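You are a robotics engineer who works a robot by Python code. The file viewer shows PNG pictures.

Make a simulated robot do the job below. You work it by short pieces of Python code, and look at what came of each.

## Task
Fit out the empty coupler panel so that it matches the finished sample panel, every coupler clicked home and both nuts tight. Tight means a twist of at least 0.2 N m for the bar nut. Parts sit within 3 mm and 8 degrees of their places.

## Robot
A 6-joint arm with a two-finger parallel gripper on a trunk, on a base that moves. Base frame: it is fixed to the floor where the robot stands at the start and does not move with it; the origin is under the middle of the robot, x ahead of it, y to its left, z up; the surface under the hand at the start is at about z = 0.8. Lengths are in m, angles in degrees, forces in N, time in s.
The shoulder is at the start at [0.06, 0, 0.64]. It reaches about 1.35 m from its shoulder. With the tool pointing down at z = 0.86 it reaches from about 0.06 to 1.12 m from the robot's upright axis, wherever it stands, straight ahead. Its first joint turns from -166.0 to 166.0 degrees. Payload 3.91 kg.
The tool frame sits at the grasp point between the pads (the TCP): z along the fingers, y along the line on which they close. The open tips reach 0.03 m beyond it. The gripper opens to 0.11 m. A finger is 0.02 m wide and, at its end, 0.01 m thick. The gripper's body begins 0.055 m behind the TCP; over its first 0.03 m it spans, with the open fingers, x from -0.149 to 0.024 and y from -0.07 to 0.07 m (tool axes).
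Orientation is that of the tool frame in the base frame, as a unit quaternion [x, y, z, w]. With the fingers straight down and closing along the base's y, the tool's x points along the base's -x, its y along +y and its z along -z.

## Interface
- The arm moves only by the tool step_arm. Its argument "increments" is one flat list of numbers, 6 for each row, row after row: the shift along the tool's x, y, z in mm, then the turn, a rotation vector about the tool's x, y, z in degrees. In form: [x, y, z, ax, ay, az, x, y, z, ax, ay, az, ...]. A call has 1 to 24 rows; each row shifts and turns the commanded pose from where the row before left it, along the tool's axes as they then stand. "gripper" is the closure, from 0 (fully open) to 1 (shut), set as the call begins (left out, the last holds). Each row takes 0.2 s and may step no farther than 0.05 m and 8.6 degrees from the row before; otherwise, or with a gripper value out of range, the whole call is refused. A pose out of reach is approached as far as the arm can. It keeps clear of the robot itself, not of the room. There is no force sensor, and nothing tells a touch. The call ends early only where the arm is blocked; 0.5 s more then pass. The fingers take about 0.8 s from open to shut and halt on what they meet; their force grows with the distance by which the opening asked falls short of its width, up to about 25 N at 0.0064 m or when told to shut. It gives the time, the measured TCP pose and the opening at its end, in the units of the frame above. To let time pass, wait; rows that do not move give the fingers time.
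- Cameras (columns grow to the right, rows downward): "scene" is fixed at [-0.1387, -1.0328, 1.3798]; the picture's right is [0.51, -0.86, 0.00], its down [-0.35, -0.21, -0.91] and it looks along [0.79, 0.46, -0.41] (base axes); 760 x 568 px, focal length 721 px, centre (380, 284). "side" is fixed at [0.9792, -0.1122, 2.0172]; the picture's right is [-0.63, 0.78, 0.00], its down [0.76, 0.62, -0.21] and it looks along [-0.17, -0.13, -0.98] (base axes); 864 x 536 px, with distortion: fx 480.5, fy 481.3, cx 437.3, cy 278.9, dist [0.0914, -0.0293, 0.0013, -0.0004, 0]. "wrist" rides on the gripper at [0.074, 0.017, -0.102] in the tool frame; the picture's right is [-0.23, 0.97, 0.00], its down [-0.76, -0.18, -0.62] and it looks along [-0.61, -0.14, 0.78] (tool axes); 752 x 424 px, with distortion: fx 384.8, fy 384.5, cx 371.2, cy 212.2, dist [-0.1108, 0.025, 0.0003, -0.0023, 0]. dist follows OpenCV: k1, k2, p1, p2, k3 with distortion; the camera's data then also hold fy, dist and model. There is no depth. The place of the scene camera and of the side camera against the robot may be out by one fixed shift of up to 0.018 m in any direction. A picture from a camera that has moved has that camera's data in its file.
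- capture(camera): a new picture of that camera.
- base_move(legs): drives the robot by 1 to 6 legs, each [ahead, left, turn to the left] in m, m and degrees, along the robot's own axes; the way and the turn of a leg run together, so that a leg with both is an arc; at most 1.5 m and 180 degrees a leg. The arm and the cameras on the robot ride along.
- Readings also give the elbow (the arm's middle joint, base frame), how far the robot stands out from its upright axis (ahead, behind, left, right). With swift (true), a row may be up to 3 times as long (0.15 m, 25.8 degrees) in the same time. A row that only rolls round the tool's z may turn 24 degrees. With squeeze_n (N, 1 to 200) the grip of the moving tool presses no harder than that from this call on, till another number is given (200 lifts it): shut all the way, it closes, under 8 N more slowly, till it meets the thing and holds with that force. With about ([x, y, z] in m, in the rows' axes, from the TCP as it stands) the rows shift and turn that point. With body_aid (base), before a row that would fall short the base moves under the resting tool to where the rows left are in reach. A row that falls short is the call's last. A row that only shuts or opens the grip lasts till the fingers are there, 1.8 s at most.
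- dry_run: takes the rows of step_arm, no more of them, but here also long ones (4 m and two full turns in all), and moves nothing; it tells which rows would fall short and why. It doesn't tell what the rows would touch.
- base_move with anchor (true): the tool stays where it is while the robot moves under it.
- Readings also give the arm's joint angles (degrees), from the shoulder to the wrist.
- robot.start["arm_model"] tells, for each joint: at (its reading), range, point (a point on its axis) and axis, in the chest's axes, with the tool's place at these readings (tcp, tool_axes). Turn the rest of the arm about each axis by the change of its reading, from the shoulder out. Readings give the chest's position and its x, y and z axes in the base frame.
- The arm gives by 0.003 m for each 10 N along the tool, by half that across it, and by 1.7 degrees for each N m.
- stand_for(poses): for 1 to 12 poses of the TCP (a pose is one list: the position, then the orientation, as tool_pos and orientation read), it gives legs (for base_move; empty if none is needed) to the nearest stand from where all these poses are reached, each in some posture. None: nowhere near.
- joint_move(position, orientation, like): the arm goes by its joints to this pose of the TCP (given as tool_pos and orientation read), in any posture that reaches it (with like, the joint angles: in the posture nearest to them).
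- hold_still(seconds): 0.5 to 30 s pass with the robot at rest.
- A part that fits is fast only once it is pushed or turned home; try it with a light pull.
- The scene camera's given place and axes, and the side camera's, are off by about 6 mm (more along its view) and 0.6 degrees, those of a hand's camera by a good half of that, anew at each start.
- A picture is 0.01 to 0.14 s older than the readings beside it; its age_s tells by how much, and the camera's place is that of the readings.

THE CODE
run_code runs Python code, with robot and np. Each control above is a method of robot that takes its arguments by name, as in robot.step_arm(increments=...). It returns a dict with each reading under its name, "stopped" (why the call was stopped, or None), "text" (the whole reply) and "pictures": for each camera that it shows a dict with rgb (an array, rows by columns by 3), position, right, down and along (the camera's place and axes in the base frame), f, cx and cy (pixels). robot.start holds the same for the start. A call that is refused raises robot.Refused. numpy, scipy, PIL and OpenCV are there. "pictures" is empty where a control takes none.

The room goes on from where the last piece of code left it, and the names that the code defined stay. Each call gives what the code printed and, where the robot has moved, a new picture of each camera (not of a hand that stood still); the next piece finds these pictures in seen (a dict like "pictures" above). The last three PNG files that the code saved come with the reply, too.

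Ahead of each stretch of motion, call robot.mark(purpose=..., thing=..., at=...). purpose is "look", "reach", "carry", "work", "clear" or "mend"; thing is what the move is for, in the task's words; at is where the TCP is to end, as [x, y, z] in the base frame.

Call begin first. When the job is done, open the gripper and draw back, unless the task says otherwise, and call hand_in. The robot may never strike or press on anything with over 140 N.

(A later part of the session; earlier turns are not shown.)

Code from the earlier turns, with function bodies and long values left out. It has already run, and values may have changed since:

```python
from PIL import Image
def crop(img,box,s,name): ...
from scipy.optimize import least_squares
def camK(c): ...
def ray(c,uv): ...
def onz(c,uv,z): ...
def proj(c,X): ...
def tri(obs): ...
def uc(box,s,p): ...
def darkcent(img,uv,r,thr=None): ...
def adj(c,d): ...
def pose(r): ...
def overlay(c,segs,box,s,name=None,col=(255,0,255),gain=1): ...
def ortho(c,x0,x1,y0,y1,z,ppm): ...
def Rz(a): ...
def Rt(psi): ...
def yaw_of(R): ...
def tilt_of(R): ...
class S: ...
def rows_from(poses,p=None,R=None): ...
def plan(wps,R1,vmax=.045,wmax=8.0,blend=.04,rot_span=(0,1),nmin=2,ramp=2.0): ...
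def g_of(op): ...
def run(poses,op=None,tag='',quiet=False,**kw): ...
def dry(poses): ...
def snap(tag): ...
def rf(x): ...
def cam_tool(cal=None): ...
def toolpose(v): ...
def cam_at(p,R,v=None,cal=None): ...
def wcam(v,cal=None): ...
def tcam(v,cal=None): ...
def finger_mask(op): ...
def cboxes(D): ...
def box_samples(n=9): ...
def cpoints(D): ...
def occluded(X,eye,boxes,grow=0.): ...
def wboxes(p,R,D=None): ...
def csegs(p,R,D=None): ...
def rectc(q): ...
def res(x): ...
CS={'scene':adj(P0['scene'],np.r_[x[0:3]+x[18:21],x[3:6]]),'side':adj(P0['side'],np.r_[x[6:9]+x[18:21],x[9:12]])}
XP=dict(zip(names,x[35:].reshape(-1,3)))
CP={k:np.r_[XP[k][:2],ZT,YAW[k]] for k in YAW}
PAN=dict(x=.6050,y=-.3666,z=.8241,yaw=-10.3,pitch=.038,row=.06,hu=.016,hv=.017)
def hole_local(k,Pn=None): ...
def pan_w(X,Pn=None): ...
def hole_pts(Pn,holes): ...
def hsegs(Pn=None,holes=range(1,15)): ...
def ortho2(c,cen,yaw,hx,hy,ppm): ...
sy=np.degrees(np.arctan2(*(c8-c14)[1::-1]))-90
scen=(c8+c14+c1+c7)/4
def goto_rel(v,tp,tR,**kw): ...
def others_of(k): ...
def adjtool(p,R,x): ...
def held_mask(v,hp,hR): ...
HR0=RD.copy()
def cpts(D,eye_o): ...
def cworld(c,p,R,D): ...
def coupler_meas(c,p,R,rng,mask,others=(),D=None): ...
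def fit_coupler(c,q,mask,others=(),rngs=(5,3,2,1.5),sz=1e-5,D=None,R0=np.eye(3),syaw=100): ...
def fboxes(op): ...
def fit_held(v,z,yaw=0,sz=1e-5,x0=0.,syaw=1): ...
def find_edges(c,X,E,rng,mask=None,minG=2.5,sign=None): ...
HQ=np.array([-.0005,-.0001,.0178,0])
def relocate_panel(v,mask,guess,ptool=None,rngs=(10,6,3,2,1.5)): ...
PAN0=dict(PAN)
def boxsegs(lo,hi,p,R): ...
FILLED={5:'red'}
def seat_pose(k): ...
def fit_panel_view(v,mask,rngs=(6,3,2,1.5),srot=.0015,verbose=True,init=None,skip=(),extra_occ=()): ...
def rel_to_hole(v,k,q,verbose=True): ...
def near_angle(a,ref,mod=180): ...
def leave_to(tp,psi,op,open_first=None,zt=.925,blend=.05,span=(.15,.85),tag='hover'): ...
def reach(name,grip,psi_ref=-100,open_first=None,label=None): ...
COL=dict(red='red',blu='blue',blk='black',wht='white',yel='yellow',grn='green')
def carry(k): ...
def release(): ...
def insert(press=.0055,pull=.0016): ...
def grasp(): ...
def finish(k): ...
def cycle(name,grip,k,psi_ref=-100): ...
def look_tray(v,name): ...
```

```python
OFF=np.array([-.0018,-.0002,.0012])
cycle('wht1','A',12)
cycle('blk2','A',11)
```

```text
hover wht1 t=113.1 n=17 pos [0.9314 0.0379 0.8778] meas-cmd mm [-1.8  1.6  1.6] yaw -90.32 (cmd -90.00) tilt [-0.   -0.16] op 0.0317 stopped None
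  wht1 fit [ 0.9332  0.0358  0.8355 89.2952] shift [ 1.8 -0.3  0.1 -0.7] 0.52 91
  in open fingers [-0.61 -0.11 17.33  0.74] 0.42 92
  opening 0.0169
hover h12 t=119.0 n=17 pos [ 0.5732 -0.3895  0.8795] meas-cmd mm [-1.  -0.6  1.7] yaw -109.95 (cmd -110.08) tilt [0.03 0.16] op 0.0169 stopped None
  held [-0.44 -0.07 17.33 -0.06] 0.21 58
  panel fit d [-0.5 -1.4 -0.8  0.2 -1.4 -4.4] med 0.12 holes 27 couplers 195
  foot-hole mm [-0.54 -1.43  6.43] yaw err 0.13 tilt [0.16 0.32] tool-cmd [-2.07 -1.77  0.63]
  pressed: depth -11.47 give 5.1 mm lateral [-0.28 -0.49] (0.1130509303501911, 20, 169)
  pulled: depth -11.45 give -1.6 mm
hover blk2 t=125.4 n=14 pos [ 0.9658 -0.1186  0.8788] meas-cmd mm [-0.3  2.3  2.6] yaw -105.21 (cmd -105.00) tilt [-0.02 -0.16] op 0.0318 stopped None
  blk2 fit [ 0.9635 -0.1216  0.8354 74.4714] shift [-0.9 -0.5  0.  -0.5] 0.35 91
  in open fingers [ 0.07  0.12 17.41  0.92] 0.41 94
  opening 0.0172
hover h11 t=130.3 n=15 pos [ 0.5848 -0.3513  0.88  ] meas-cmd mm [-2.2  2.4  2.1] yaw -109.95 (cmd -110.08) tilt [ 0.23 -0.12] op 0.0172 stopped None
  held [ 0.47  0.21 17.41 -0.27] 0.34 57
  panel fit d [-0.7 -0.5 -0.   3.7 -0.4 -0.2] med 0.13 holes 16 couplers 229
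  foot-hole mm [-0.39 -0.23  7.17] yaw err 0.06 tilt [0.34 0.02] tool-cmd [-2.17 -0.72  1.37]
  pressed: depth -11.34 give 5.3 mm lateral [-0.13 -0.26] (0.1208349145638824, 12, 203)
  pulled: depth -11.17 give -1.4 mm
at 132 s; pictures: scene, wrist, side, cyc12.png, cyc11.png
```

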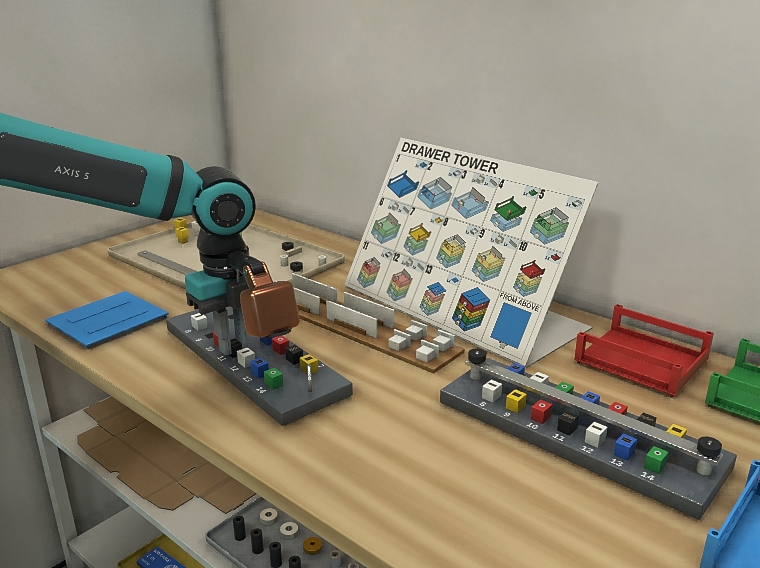

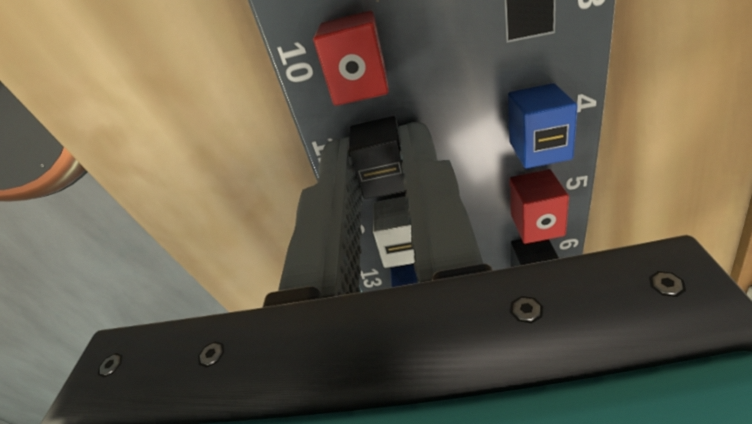

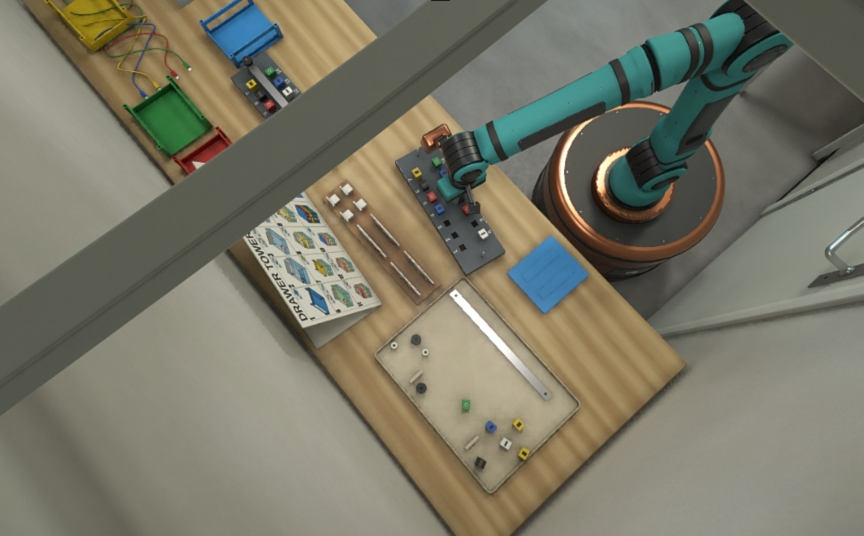

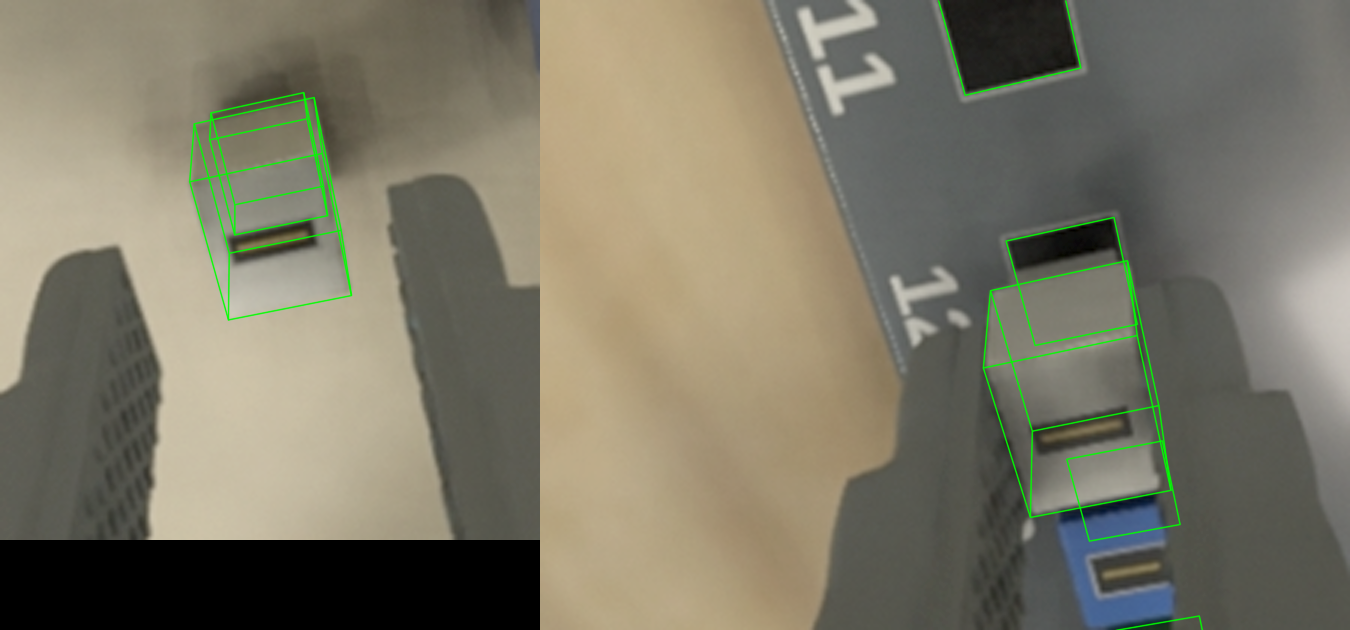

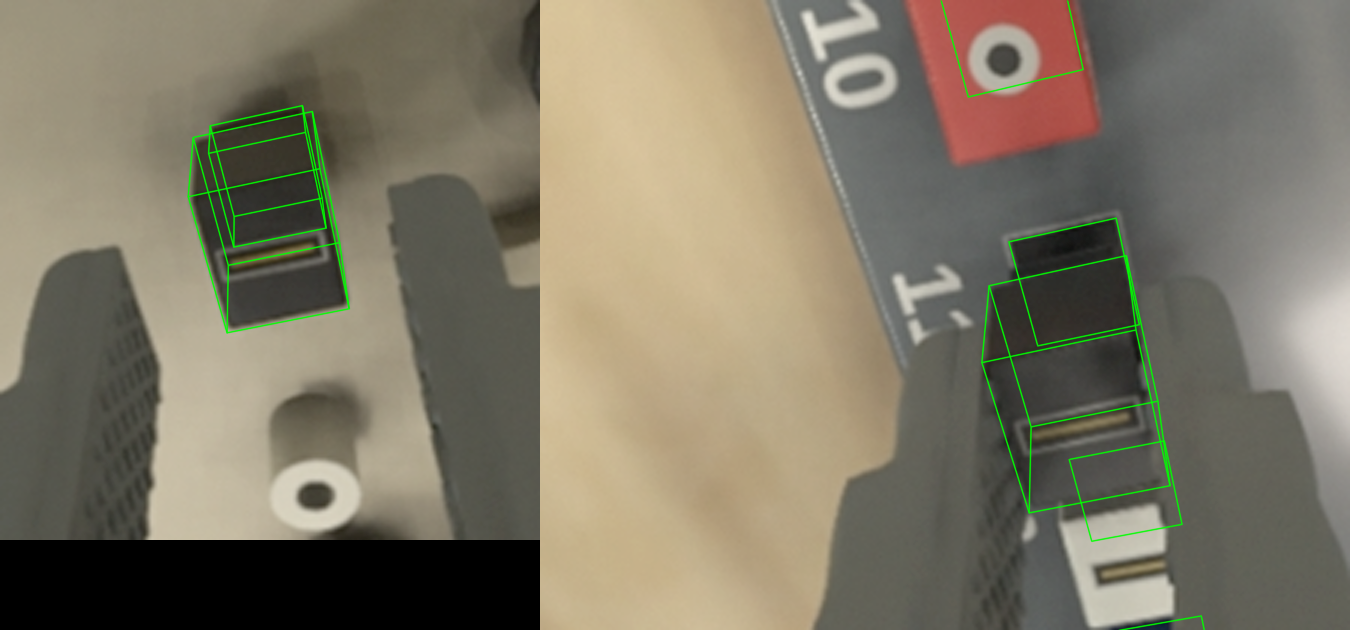

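```python
cycle('grn1','A',3)
cycle('yel2','A',9)
```

```text
hover grn1 t=137.1 n=15 pos [ 0.9809 -0.0193  0.8782] meas-cmd mm [-0.3  1.2  2. ] yaw -139.87 (cmd -140.00) tilt [-0.25  0.03] op 0.0322 stopped None
  grn1 fit [ 0.9797 -0.0212  0.8355 36.5451] shift [ 0.3 -0.5  0.1 -3.5] 0.21 92
  in open fingers [ 0.56  0.03 18.01  0.48] 0.36 94
  opening 0.0169
hover h3 t=142.7 n=15 pos [ 0.6554 -0.3386  0.8814] meas-cmd mm [-1.   0.4  2.9] yaw -110.20 (cmd -110.08) tilt [0.28 0.2 ] op 0.0169 stopped None
  held [ 0.8   0.14 18.01 -0.02] 0.13 59
  panel fit d [-0.2 -3.3 -0.5  0.1 -0.7 -0.5] med 0.15 holes 47 couplers 130
  foot-hole mm [-0.16 -1.57  6.92] yaw err -0.06 tilt [0.33 0.07] tool-cmd [-1.9  -2.05  1.12]
  pressed: depth -12.40 give 4.2 mm lateral [-0.54 -0.33] (0.20199293346851746, 40, 127)
  pulled: depth -12.02 give -1.2 mm
hover yel2 t=150.0 n=16 pos [0.9381 0.1017 0.8779] meas-cmd mm [-0.7  1.3  1.7] yaw -98.92 (cmd -98.76) tilt [ 0.16 -0.01] op 0.0319 stopped None
  yel2 fit [ 0.9381  0.1008  0.8355 80.9614] shift [ 1.1  0.6  0.1 -0.3] 0.72 90
Traceback (most recent call last):
  File "code40", line 3, in <module>
    cycle('yel2','A',9)
    ~~~~~^^^^^^^^^^^^^^
  File "code36", line 5, in cycle
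    assert S.qual[0]<.7 and S.qual[1]>50,S.qual
           ^^^^^^^^^^^^^^^^^^^^^^^^^^^^^
AssertionError: (0.72, 90)
at 150 s; pictures: scene, wrist, side, cyc3.png, cyc9.png
```

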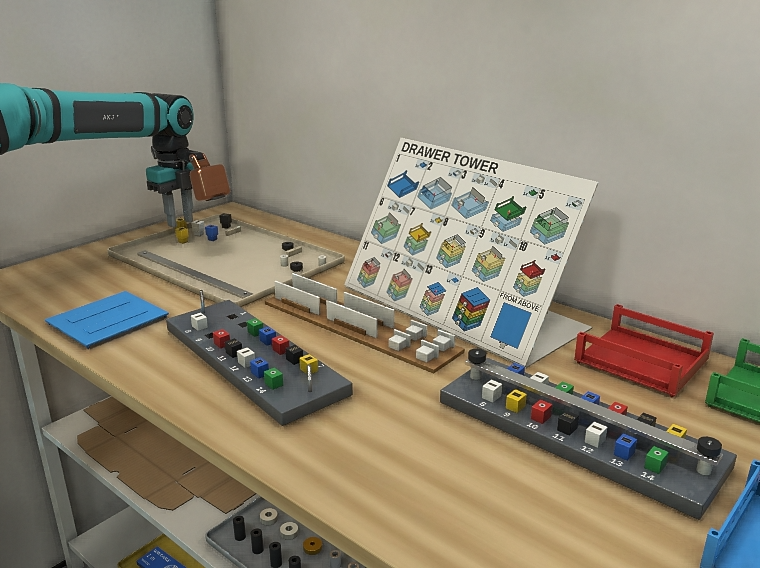

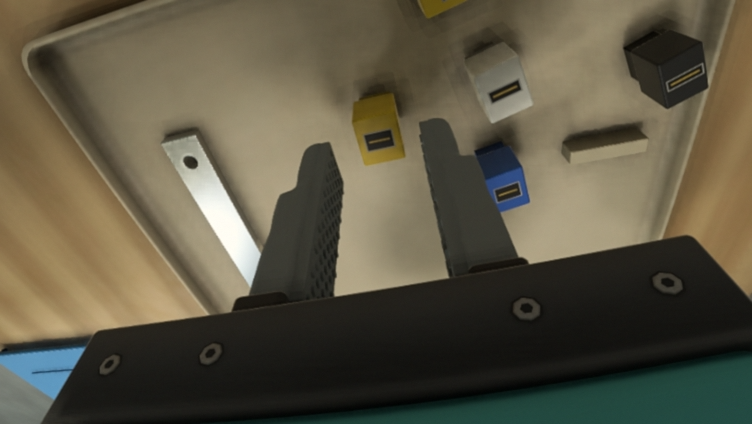

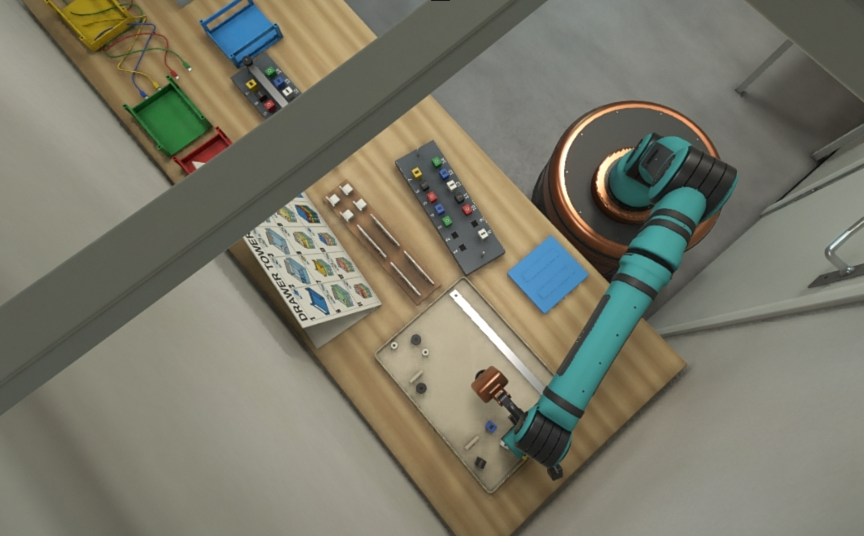

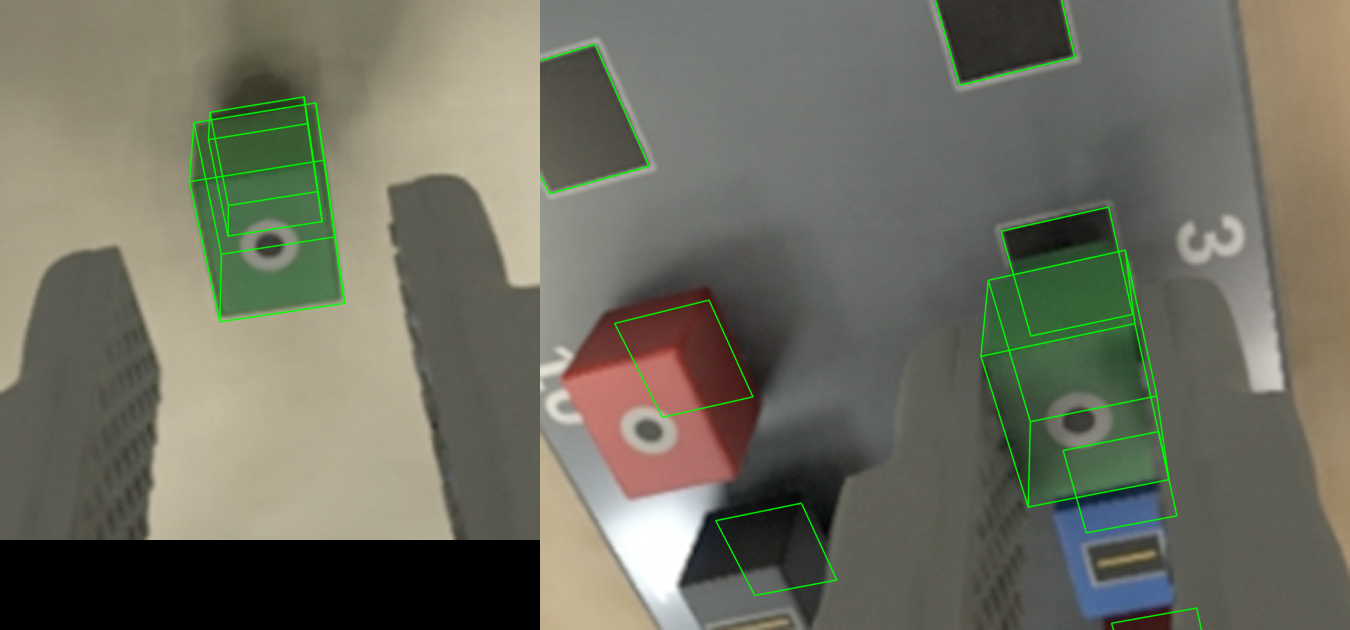

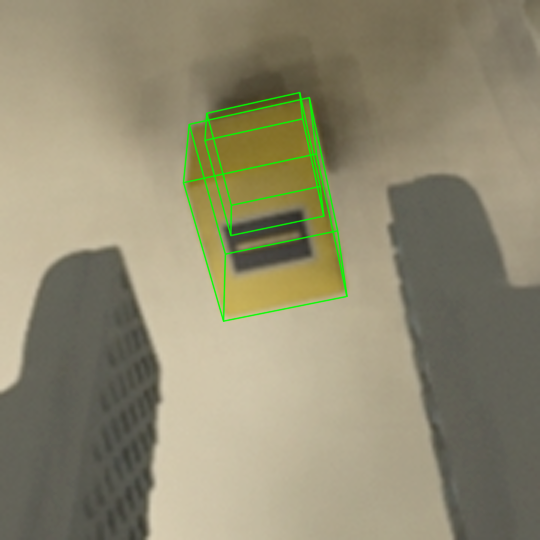

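```python
insert.__defaults__=(.0062,.0018)
def cycle(name,grip,k,psi_ref=-100):
    release(); reach(name,grip,psi_ref,label=COL[name[:3]]+' coupler')
    Image.fromarray(S.im1).save('cyc%d.png'%k)
    assert S.qual[0]<.9 and S.qual[1]>50,S.qual
    finish(k)
finish(9)
cycle('wht2','A',2)
```

```text
in open fingers [-0.24 -0.18 17.88  0.62] 0.42 94
  opening 0.0171
hover h9 t=155.9 n=16 pos [ 0.6126 -0.2832  0.8811] meas-cmd mm [-0.7 -1.3  2.7] yaw -109.95 (cmd -110.08) tilt [ 0.32 -0.06] op 0.0171 stopped None
  held [-0.44 -0.01 17.88  0.12] 0.16 58
  panel fit d [-1.9 -2.2 -0.5 -0.9 -3.8 -0.6] med 0.12 holes 35 couplers 161
  foot-hole mm [-0.5  -2.42  6.97] yaw err 0.31 tilt [ 0.17 -0.07] tool-cmd [-2.37 -2.76  1.17]
  pressed: depth -12.06 give 5.2 mm lateral [-0.02  0.2 ] (0.11733061014488631, 32, 143)
  pulled: depth -11.63 give -1.4 mm
hover wht2 t=163.2 n=16 pos [0.9878 0.1047 0.8785] meas-cmd mm [-2.5  2.3  2.3] yaw -84.89 (cmd -85.00) tilt [-0.01  0.16] op 0.032 stopped None
  wht2 fit [ 0.9899  0.1023  0.8349 94.8064] shift [ 1.4  0.  -0.5 -0.2] 0.79 91
  in open fingers [ 0.5  -0.09 16.92 -0.06] 0.48 93
  opening 0.0169
hover h2 t=168.7 n=16 pos [ 0.6684 -0.3035  0.8789] meas-cmd mm [-1.  -0.3  1.5] yaw -110.04 (cmd -110.08) tilt [0. 0.] op 0.0169 stopped None
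  held [ 0.61  0.08 16.92  0.25] 0.29 58
  panel fit d [-1.5 -2.3 -1.  -0.9 -7.7 -0.1] med 0.10 holes 26 couplers 165
  foot-hole mm [-0.43 -3.03  6.54] yaw err 0.07 tilt [ 0.1  -0.31] tool-cmd [-2.48 -3.32  0.74]
  pressed: depth -12.03 give 5.3 mm lateral [-0.5   0.04] (0.12597094791993904, 20, 151)
  pulled: depth -11.66 give -1.4 mm
at 171 s; pictures: scene, wrist, side, cyc9.png, cyc2.png
```

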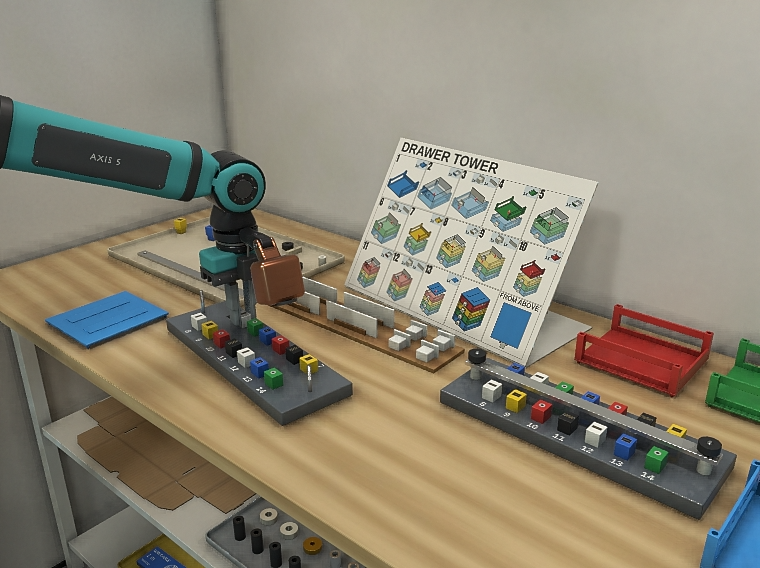

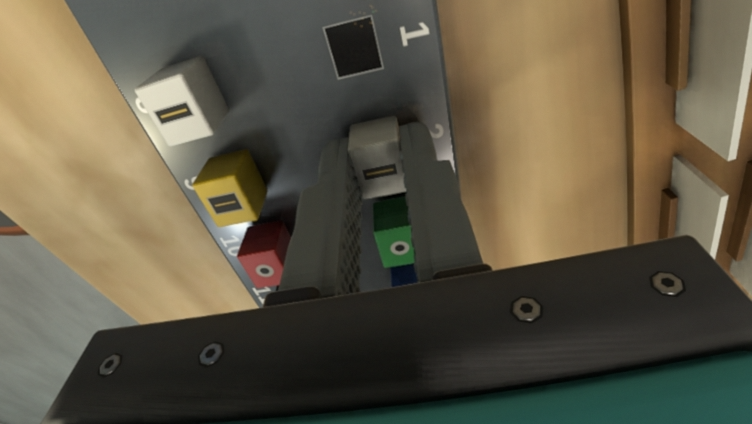

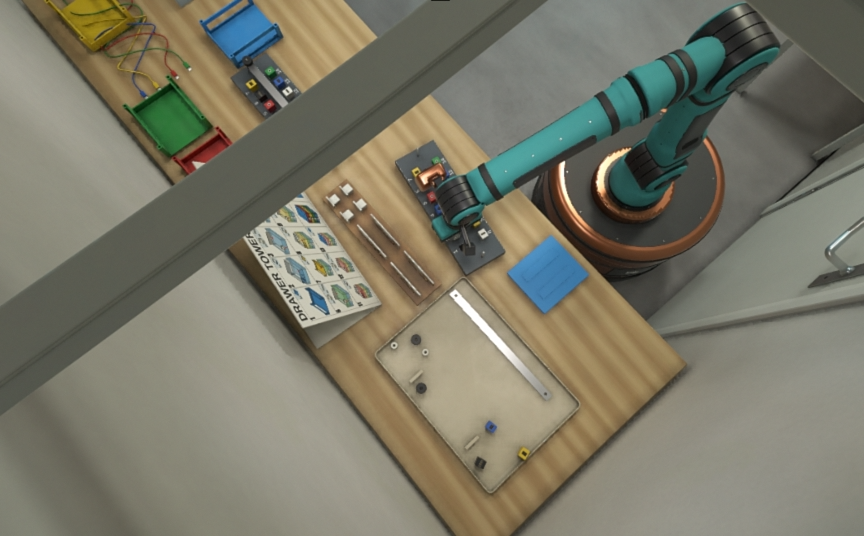

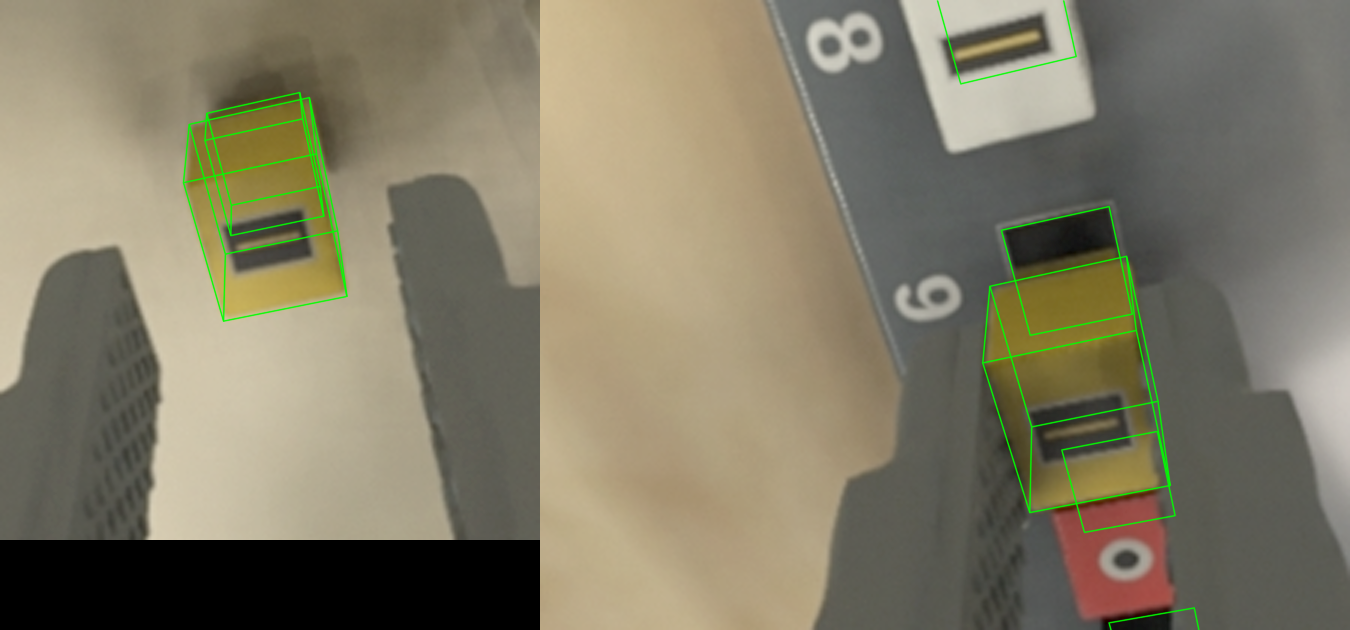

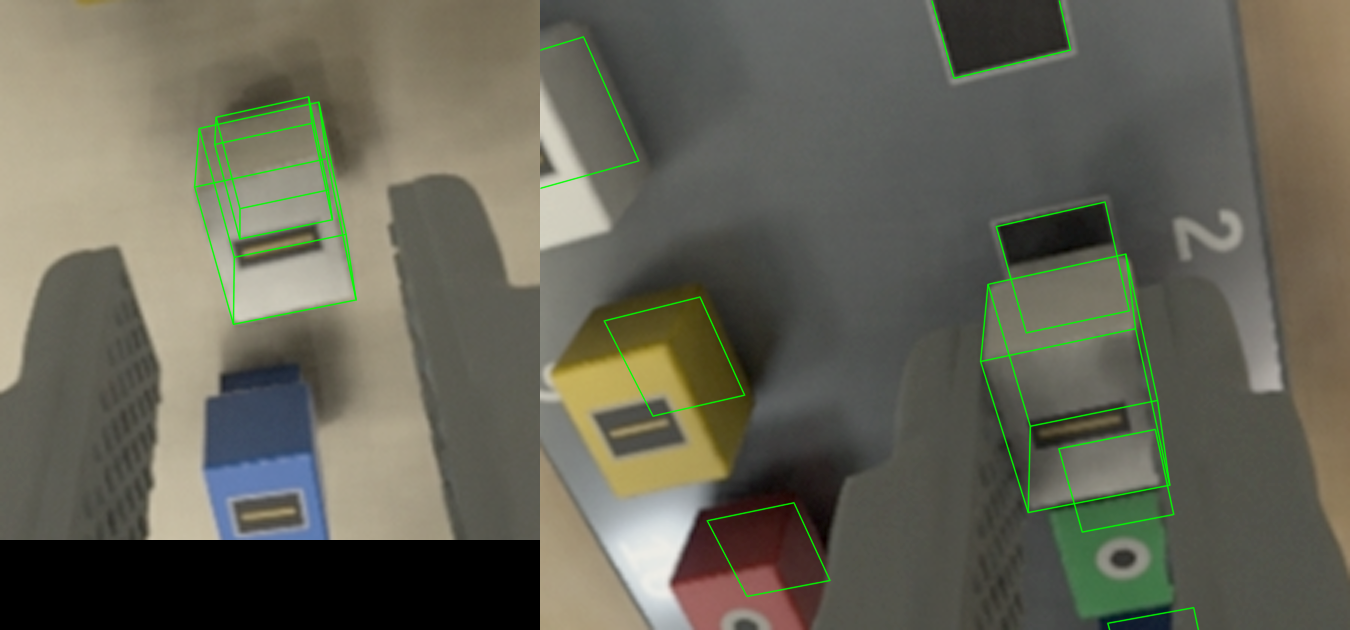

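```python
PAN['x']+=.0005; PAN['y']+=.0025
cycle('blu3','A',1)
```

```text
hover blu3 t=174.9 n=14 pos [0.9826 0.0565 0.88  ] meas-cmd mm [-0.2  1.7  3.8] yaw -90.00 (cmd -90.00) tilt [-0.08 -0.08] op 0.032 stopped None
  blu3 fit [ 0.9838  0.0541  0.8352 90.9368] shift [ 2.8 -0.4 -0.2  0.9] 0.3 92
  in open fingers [ 0.84  0.88 16.76  0.39] 0.3 94
  opening 0.0169
hover h1 t=180.8 n=14 pos [ 0.6828 -0.2661  0.8788] meas-cmd mm [-0.1 -0.8  1.5] yaw -109.95 (cmd -110.08) tilt [0.09 0.07] op 0.0169 stopped None
  held [ 1.44  0.29 16.76  0.11] 0.19 58
  panel fit d [-0.7 -0.7 -0.7  0.4 -0.3 -3.3] med 0.10 holes 6 couplers 116
  foot-hole mm [-0.03 -0.27  6.56] yaw err 0.06 tilt [0.26 0.06] tool-cmd [-1.78 -0.69  0.75]
  pressed: depth -10.82 give 6.5 mm lateral [-0.18 -0.3 ] (0.08909230798471221, 0, 107)
  pulled: depth -10.94 give -1.9 mm
at 183 s; pictures: scene, wrist, side, cyc1.png
```

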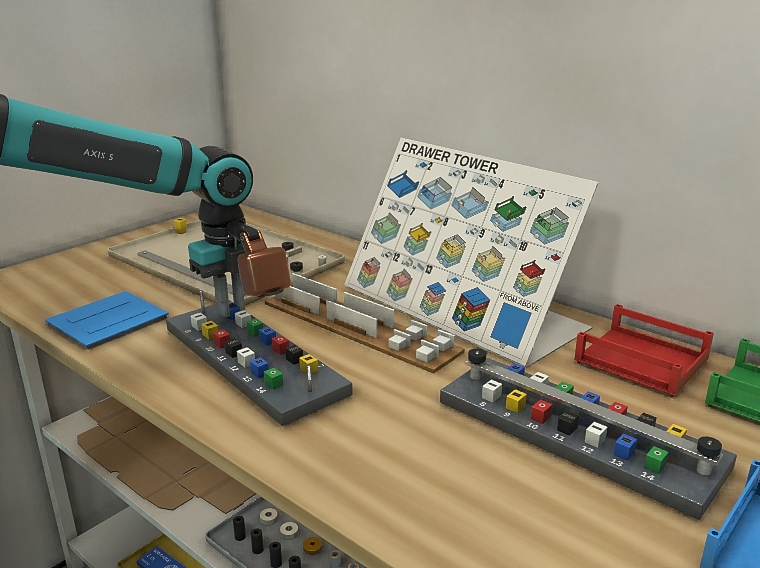

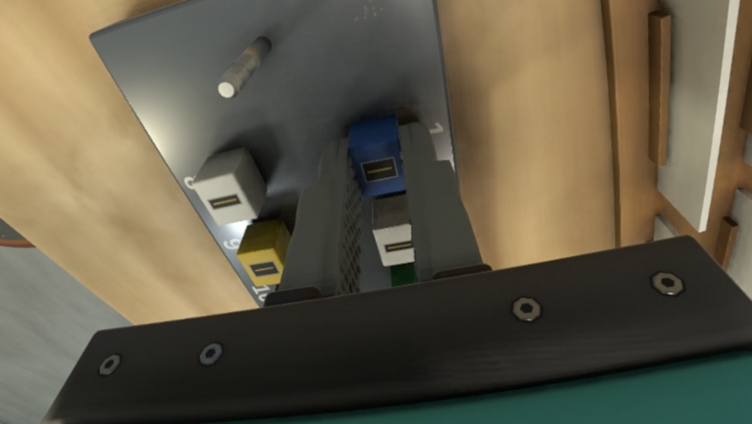

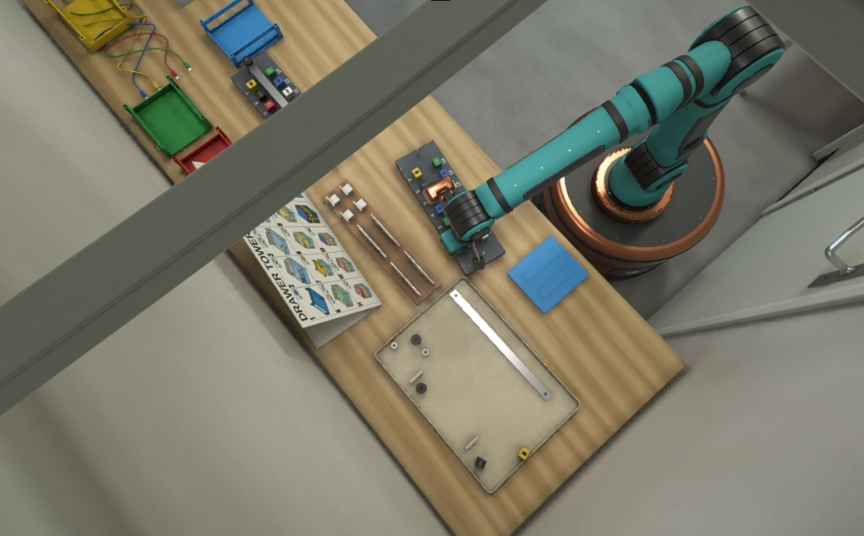

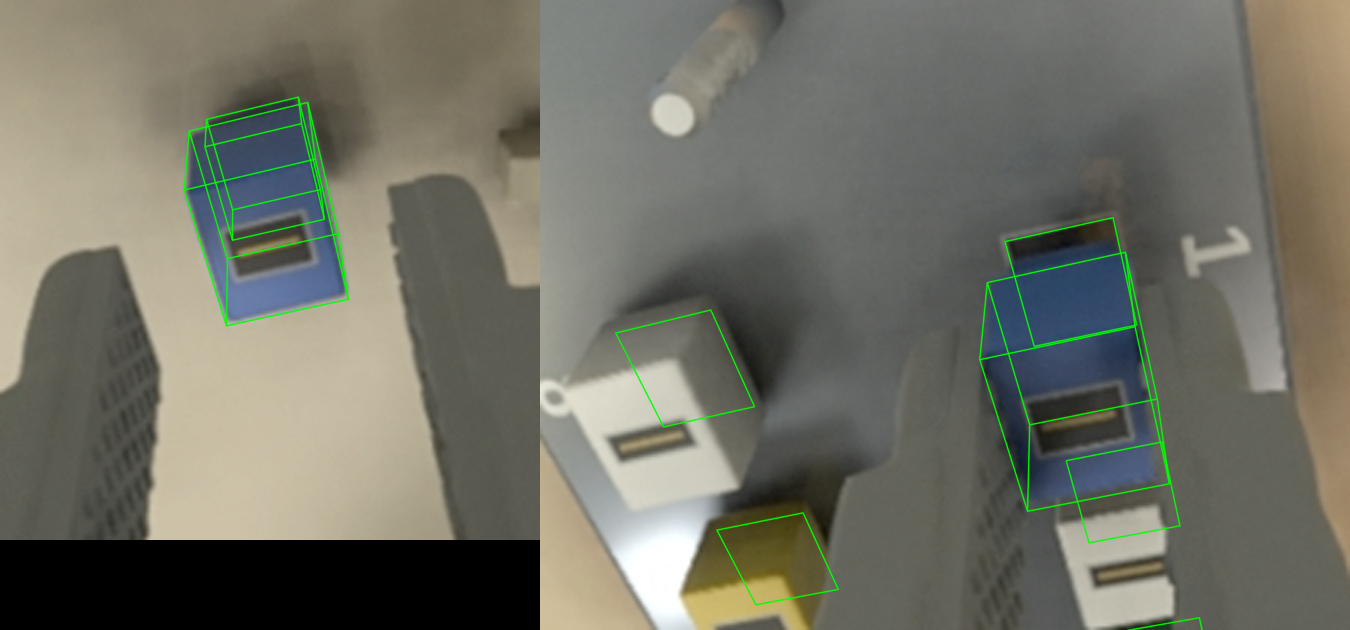

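```python
def view(tag): return [v for v in S.views if v['tag']==tag][-1]
def cyl_pts(c,cen,r,h,ri=None,n=36,parts=('top','bot','side')):
    "visible outline points of an upright cylinder whose top centre is cen (axis = c['up'] or +z)"
    up=c.get('up',1.); a=np.arange(n)*2*np.pi/n; U=np.c_[np.cos(a),np.sin(a),0*a]; T=np.c_[-np.sin(a),np.cos(a),0*a]
    e=c['position']-cen; a0=np.arctan2(e[1],e[0]); da=np.arccos(min(r/np.hypot(e[0],e[1]),1)); X=[];E=[];Z=np.array([0,0,up])
    if 'top' in parts: X.append(cen+r*U);E.append(T)
    if ri: X.append(cen+ri*U[::2]);E.append(T[::2])
    if 'bot' in parts:
        b=a0+np.linspace(-da,da,13)[1:-1]; X.append(cen-h*Z+r*np.c_[np.cos(b),np.sin(b),0*b]);E.append(np.c_[-np.sin(b),np.cos(b),0*b])
    if 'side' in parts:
        for sg in(-1,1):
            b=a0+sg*da; t=np.linspace(.15,.85,7)[:,None]; X.append(cen+r*np.array([np.cos(b),np.sin(b),0])-t*h*Z);E.append(np.tile(Z,(7,1)))
    return np.vstack(X),np.vstack(E)
def fit_cyl(obs,x0,sig,rngs=(5,3,2,1.5),parts=('top','bot','side'),inner=True,occ=()):
    "x = cx,cy,ztop,r,h,ri ; obs = [(cam,mask)]"
    x0=np.array(x0,float); x=x0.copy(); sig=np.array(sig,float)
    pts=lambda c,x: cyl_pts(c,x[:3],x[3],x[4],x[5] if inner else None,parts=parts)
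    for rng in rngs:
        M=[]
        for c,mask in obs:
            X,E=pts(c,x); ok,m,n,w=find_edges(c,X,E,rng,mask); ok&=~occluded(X,c['position'],list(occ),.0005); M.append((ok,m,n,w))
        def f(x): return np.concatenate([(((proj(c,pts(c,x)[0])-m)*n).sum(1)*w)[ok] for (c,_),(ok,m,n,w) in zip(obs,M)]+[(x-x0)/sig*.3])
        s=least_squares(f,x,x_scale=.001,loss='cauchy',f_scale=.4); x=s.x
    return x,round(float(np.median(np.abs(s.fun[:-6]))),2),len(s.fun)-6
def cylsegs(x,up=1.):
    a=np.linspace(0,2*np.pi,49); U=np.c_[np.cos(a),np.sin(a),0*a]
    return [x[:3]+x[3]*U,x[:3]+x[5]*U,x[:3]+x[3]*U-[0,0,up*x[4]]]
def show(c,segs,X,s=8,hw=40,gain=1.5):
    uv=proj(c,X); im=overlay(c,segs,(uv[0]-hw,uv[1]-hw,uv[0]+hw,uv[1]+hw),s,col=(0,255,0),gain=gain); o=np.zeros((2*hw*s,2*hw*s,3),np.uint8); o[:im.shape[0],:im.shape[1]]=im[:2*hw*s,:2*hw*s]; return o
ims=[]
for name,x0,tags in[('sp1',[*XP['sp1'],.007,.018,.003],['hover blk2','at blk2','hover red1']),('nut1',[*XP['nut1'],.012,.012,.003],['hover red1','hover blk1']),('nut2',[*XP['nut2'],.012,.012,.003],['hover blk2','hover blu2','hover grn1']),('sp2',[*XP['sp2'],.007,.018,.003],['hover yel1'])]:
    for t in tags:
        v=view(t); c=wcam(v); uv=proj(c,x0[:3])
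        if not(20<uv[0]<730 and 20<uv[1]<300): print(name,t,'out',uv); continue
        x,e,n=fit_cyl([(c,finger_mask(v['op']))],x0,[.01,.01,.0005,.01,.01,.01]); print(name,t,np.round(x*1e3,1),e,n)
        ims.append(show(c,cylsegs(x),x[:3]-[0,0,.005],s=5,hw=36))
while len(ims)%4: ims.append(ims[0]*0)
Image.fromarray(np.vstack([np.hstack(ims[i:i+4]) for i in range(0,len(ims),4)])).save('a.png')
ims=[]
for t in('hover h1','pull h1'):
    v=view(t); p,R,_=fit_panel_view(v,held_mask(v,S.hq[:3],HR0)); c=cam_at(p,R,v)
    x,e,n=fit_cyl([(c,None)],[*pan_w([0,.1603,.04]),.003,.04,.001],[.01,.01,.005,.01,.0005,.01],inner=False,parts=('top','side','bot')); print('stud',(x[:3]-pan_w([0,0,0]))@Rz(PAN['yaw'])*1e3,x[3:]*1e3,e,n)
    ims.append(show(c,cylsegs(x),x[:3]-[0,0,.02],s=7,hw=48))
Image.fromarray(np.hstack(ims)).save('b.png')
v=view('hover yel2'); crop(v['c']['rgb'],(150,115,270,260),8,'c.png')
```

```text
sp1 hover blk2 [ 945.2 -173.3  823.1    7.8   20.6    3.5] 0.06 78
sp1 at blk2 [ 944.1 -175.2  823.2    8.    20.8    3.5] 0.09 73
sp1 hover red1 [ 945.5 -173.   823.1    7.9   20.2    3.4] 0.15 79
nut1 hover red1 [ 935.6 -210.5  817.8   12.7    9.9    3.4] 0.14 79
numpy/_core/fromnumeric.py:3860: RuntimeWarning: Mean of empty slice.
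  return _methods._mean(a, axis=axis, dtype=dtype,
numpy/_core/_methods.py:144: RuntimeWarning: invalid value encountered in scalar divide
  ret = ret.dtype.type(ret / rcount)
nut1 hover blk1 [ 935.5 -210.6  817.8   12.    12.     3. ] nan 0
nut2 hover blk2 [1017.3 -126.8  818.1   12.6   10.     3.7] 0.22 79
nut2 hover blu2 [1013.2 -129.   818.1   16.7    6.6    3. ] 0.12 17
nut2 hover grn1 [1017.8 -126.8  818.1   12.8    9.1    3.6] 0.22 78
sp2 hover yel1 [ 980.3 -242.3  823.9    7.    18.     3. ] nan 0
  panel fit d [-0.6 -0.4 -0.5 -0.1 -0.2 -1.6] med 0.09 holes 0 couplers 121
stud [  5.4833 163.2397  54.5172] [ 1.7106 40.0774  1.    ] 0.04 55
  panel fit d [-1.2  0.5 -1.7 -0.8 -0.4 -0.3] med 0.09 holes 0 couplers 107
stud [  4.9585 163.043   51.1999] [ 1.7257 40.0757  1.    ] 0.07 55
at 183 s; pictures: a.png, b.png, c.png
```

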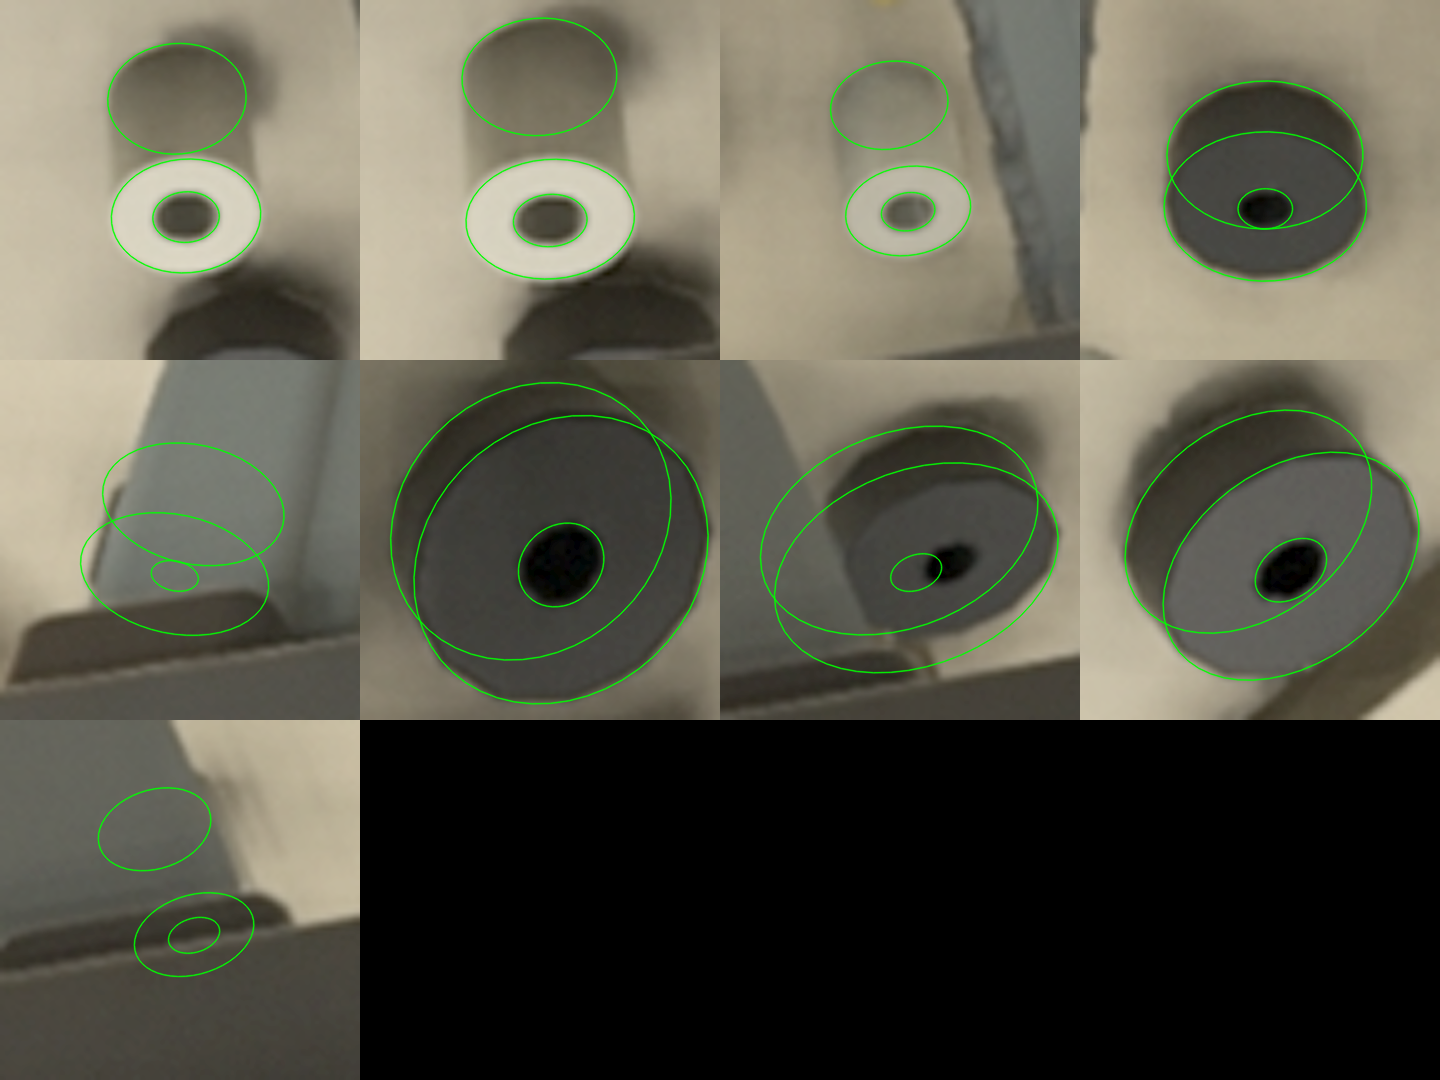

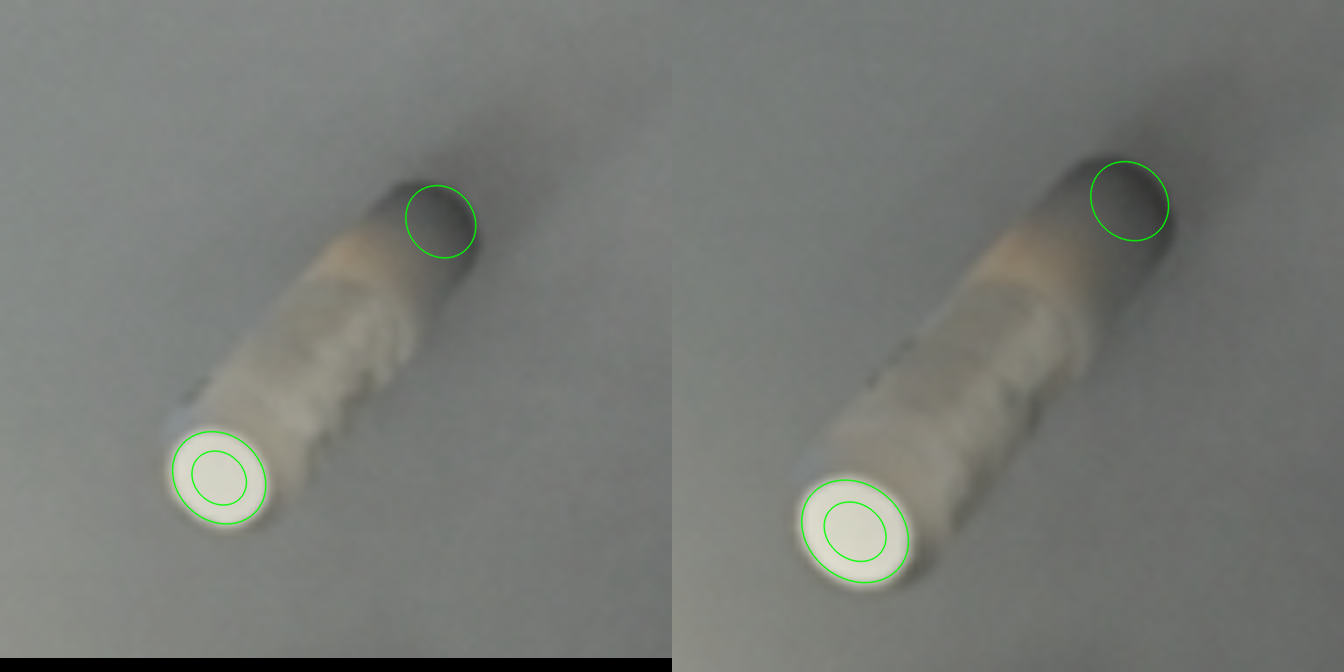

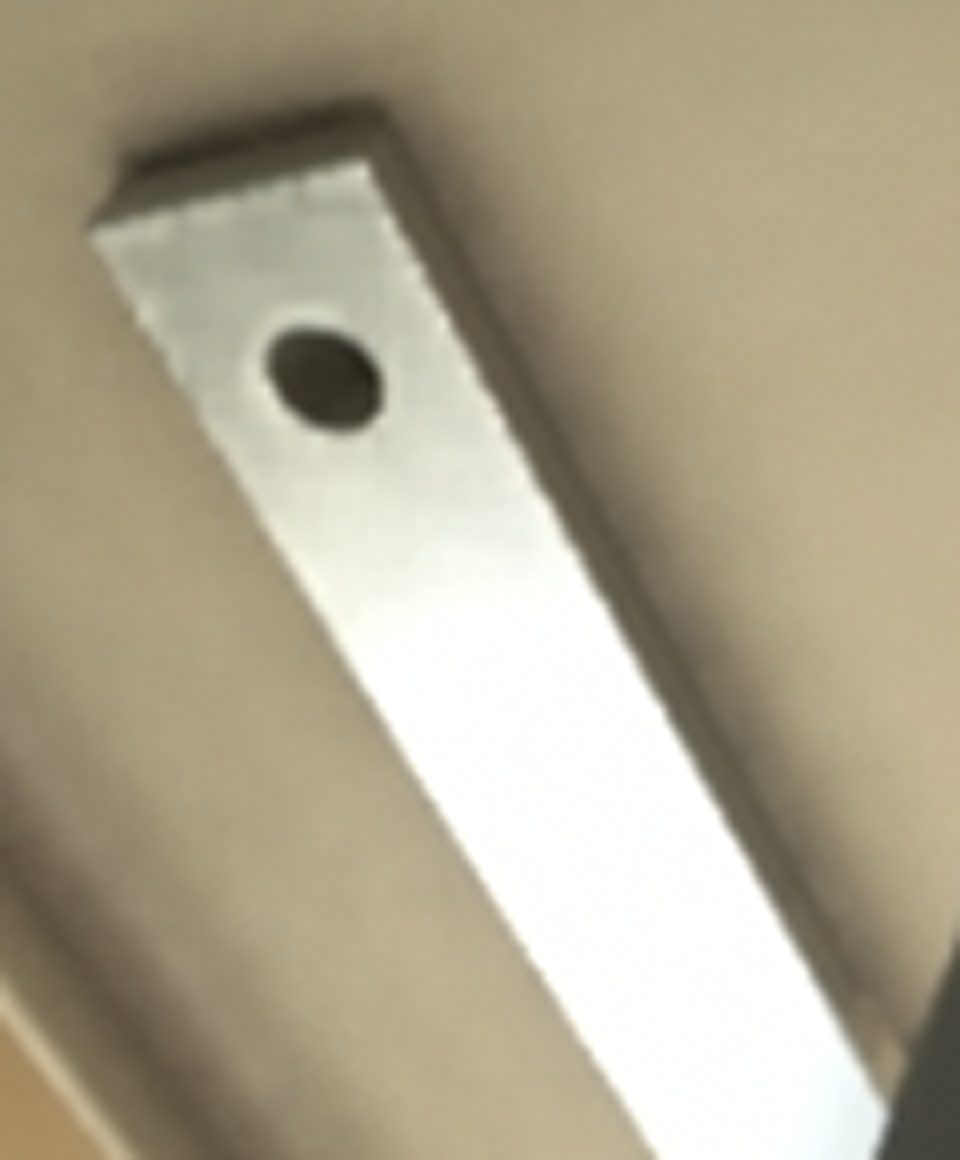

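```python
def blob(img,uv,r,sign=1):
    g=(img.astype(float)/255).mean(2)**2.2*sign; uv=np.array(uv,float)
    for it in range(4):
        x0,y0=int(round(uv[0]))-r,int(round(uv[1]))-r; w=g[y0:y0+2*r+1,x0:x0+2*r+1]
        hi=np.percentile(w,97);lo=np.percentile(w,40); a=np.clip(((w-lo)/(hi-lo)-.3)/.4,0,1)
        yy,xx=np.mgrid[y0:y0+2*r+1,x0:x0+2*r+1]; uv=np.array([(a*xx).sum(),(a*yy).sum()])/a.sum()
    return uv
ims=[];obs=[]
for t in('hover h1','pull h1'):
    v=view(t); p,R,_=fit_panel_view(v,held_mask(v,S.hq[:3],HR0),verbose=False); c=cam_at(p,R,v)
    uv=blob(v['c']['rgb'],proj(c,pan_w([0,.16,.0393])),12); obs.append((c,uv))
    for z in(.037,.039,.041): print(t,z,(onz(c,uv,PAN['z']+z)-pan_w([0,0,0]))@Rz(PAN['yaw'])*1e3)
    ims.append(show(c,cylsegs(np.r_[pan_w([0,.16,.0393]),.003,.04,.002]),pan_w([0,.16,.02]),s=5,hw=48))
F=FILLED; PANs=dict(PAN)
FILLED={}; PAN=dict(PAN0)
for t in('hover h5','low h5'):
    v=view(t); p,R,_=fit_panel_view(v,held_mask(v,HQ[:3],HR0),verbose=False); c=cam_at(p,R,v)
    ims.append(show(c,cylsegs(np.r_[pan_w([0,-.16,.0393]),.003,.04,.002]),pan_w([0,-.16,.022]),s=5,hw=48))
FILLED=F; PAN=PANs
Image.fromarray(np.vstack([np.hstack(ims[:2]),np.hstack(ims[2:])])).save('a.png')
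# sample stack
sp=scen-[0,0,.020]; segs=[]
for sg in(-1,1):
    b=sp+Rz(sy)@[0,sg*.16,0]
    segs.append(cylsegs(np.r_[b+[0,0,.02],.008,.02,.008])+cylsegs(np.r_[b+[0,0,.039],.013,.010,.003]))
cc=dict(CS['scene'])
Image.fromarray(np.vstack([np.hstack([show(cc,sg_,sp+Rz(sy)@[0,-.16,.022],s=12,hw=26) for sg_ in([],segs[0])]),np.hstack([show(cc,sg_,sp+Rz(sy)@[0,.16,.022],s=12,hw=26) for sg_ in([],segs[1])])])).save('b.png')
v=view('hover yel2'); c=wcam(v)
for z in(.810,.811):
    W=onz(c,[uc((150,115),8,q) for q in[(88,232),(370,160),(324,380),(660,1160),(888,1115)]],z); print(W,np.linalg.norm(W[0]-W[1]))
print(onz(c,uc((150,115),8,(375,103)),.8048))
```

```text
hover h1 0.037 [ -1.3837 159.3076  37.    ]
hover h1 0.039 [ -0.5987 159.7588  39.    ]
hover h1 0.041 [  0.1863 160.21    41.    ]
pull h1 0.037 [ -1.6663 159.168   37.    ]
pull h1 0.039 [ -0.7355 159.7165  39.    ]
pull h1 0.041 [  0.1954 160.265   41.    ]
[[0.8328 0.1287 0.81  ]
 [0.8527 0.1254 0.81  ]
 [0.84   0.1139 0.81  ]
 [0.819  0.0464 0.81  ]
 [0.8385 0.0439 0.81  ]] 0.020119539836047175
[[0.8336 0.1289 0.811 ]
 [0.8533 0.1257 0.811 ]
 [0.8408 0.1142 0.811 ]
 [0.8199 0.0472 0.811 ]
 [0.8392 0.0447 0.811 ]] 0.019998843323572695
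[0.852  0.1271 0.8048]
at 183 s; pictures: a.png, b.png
```

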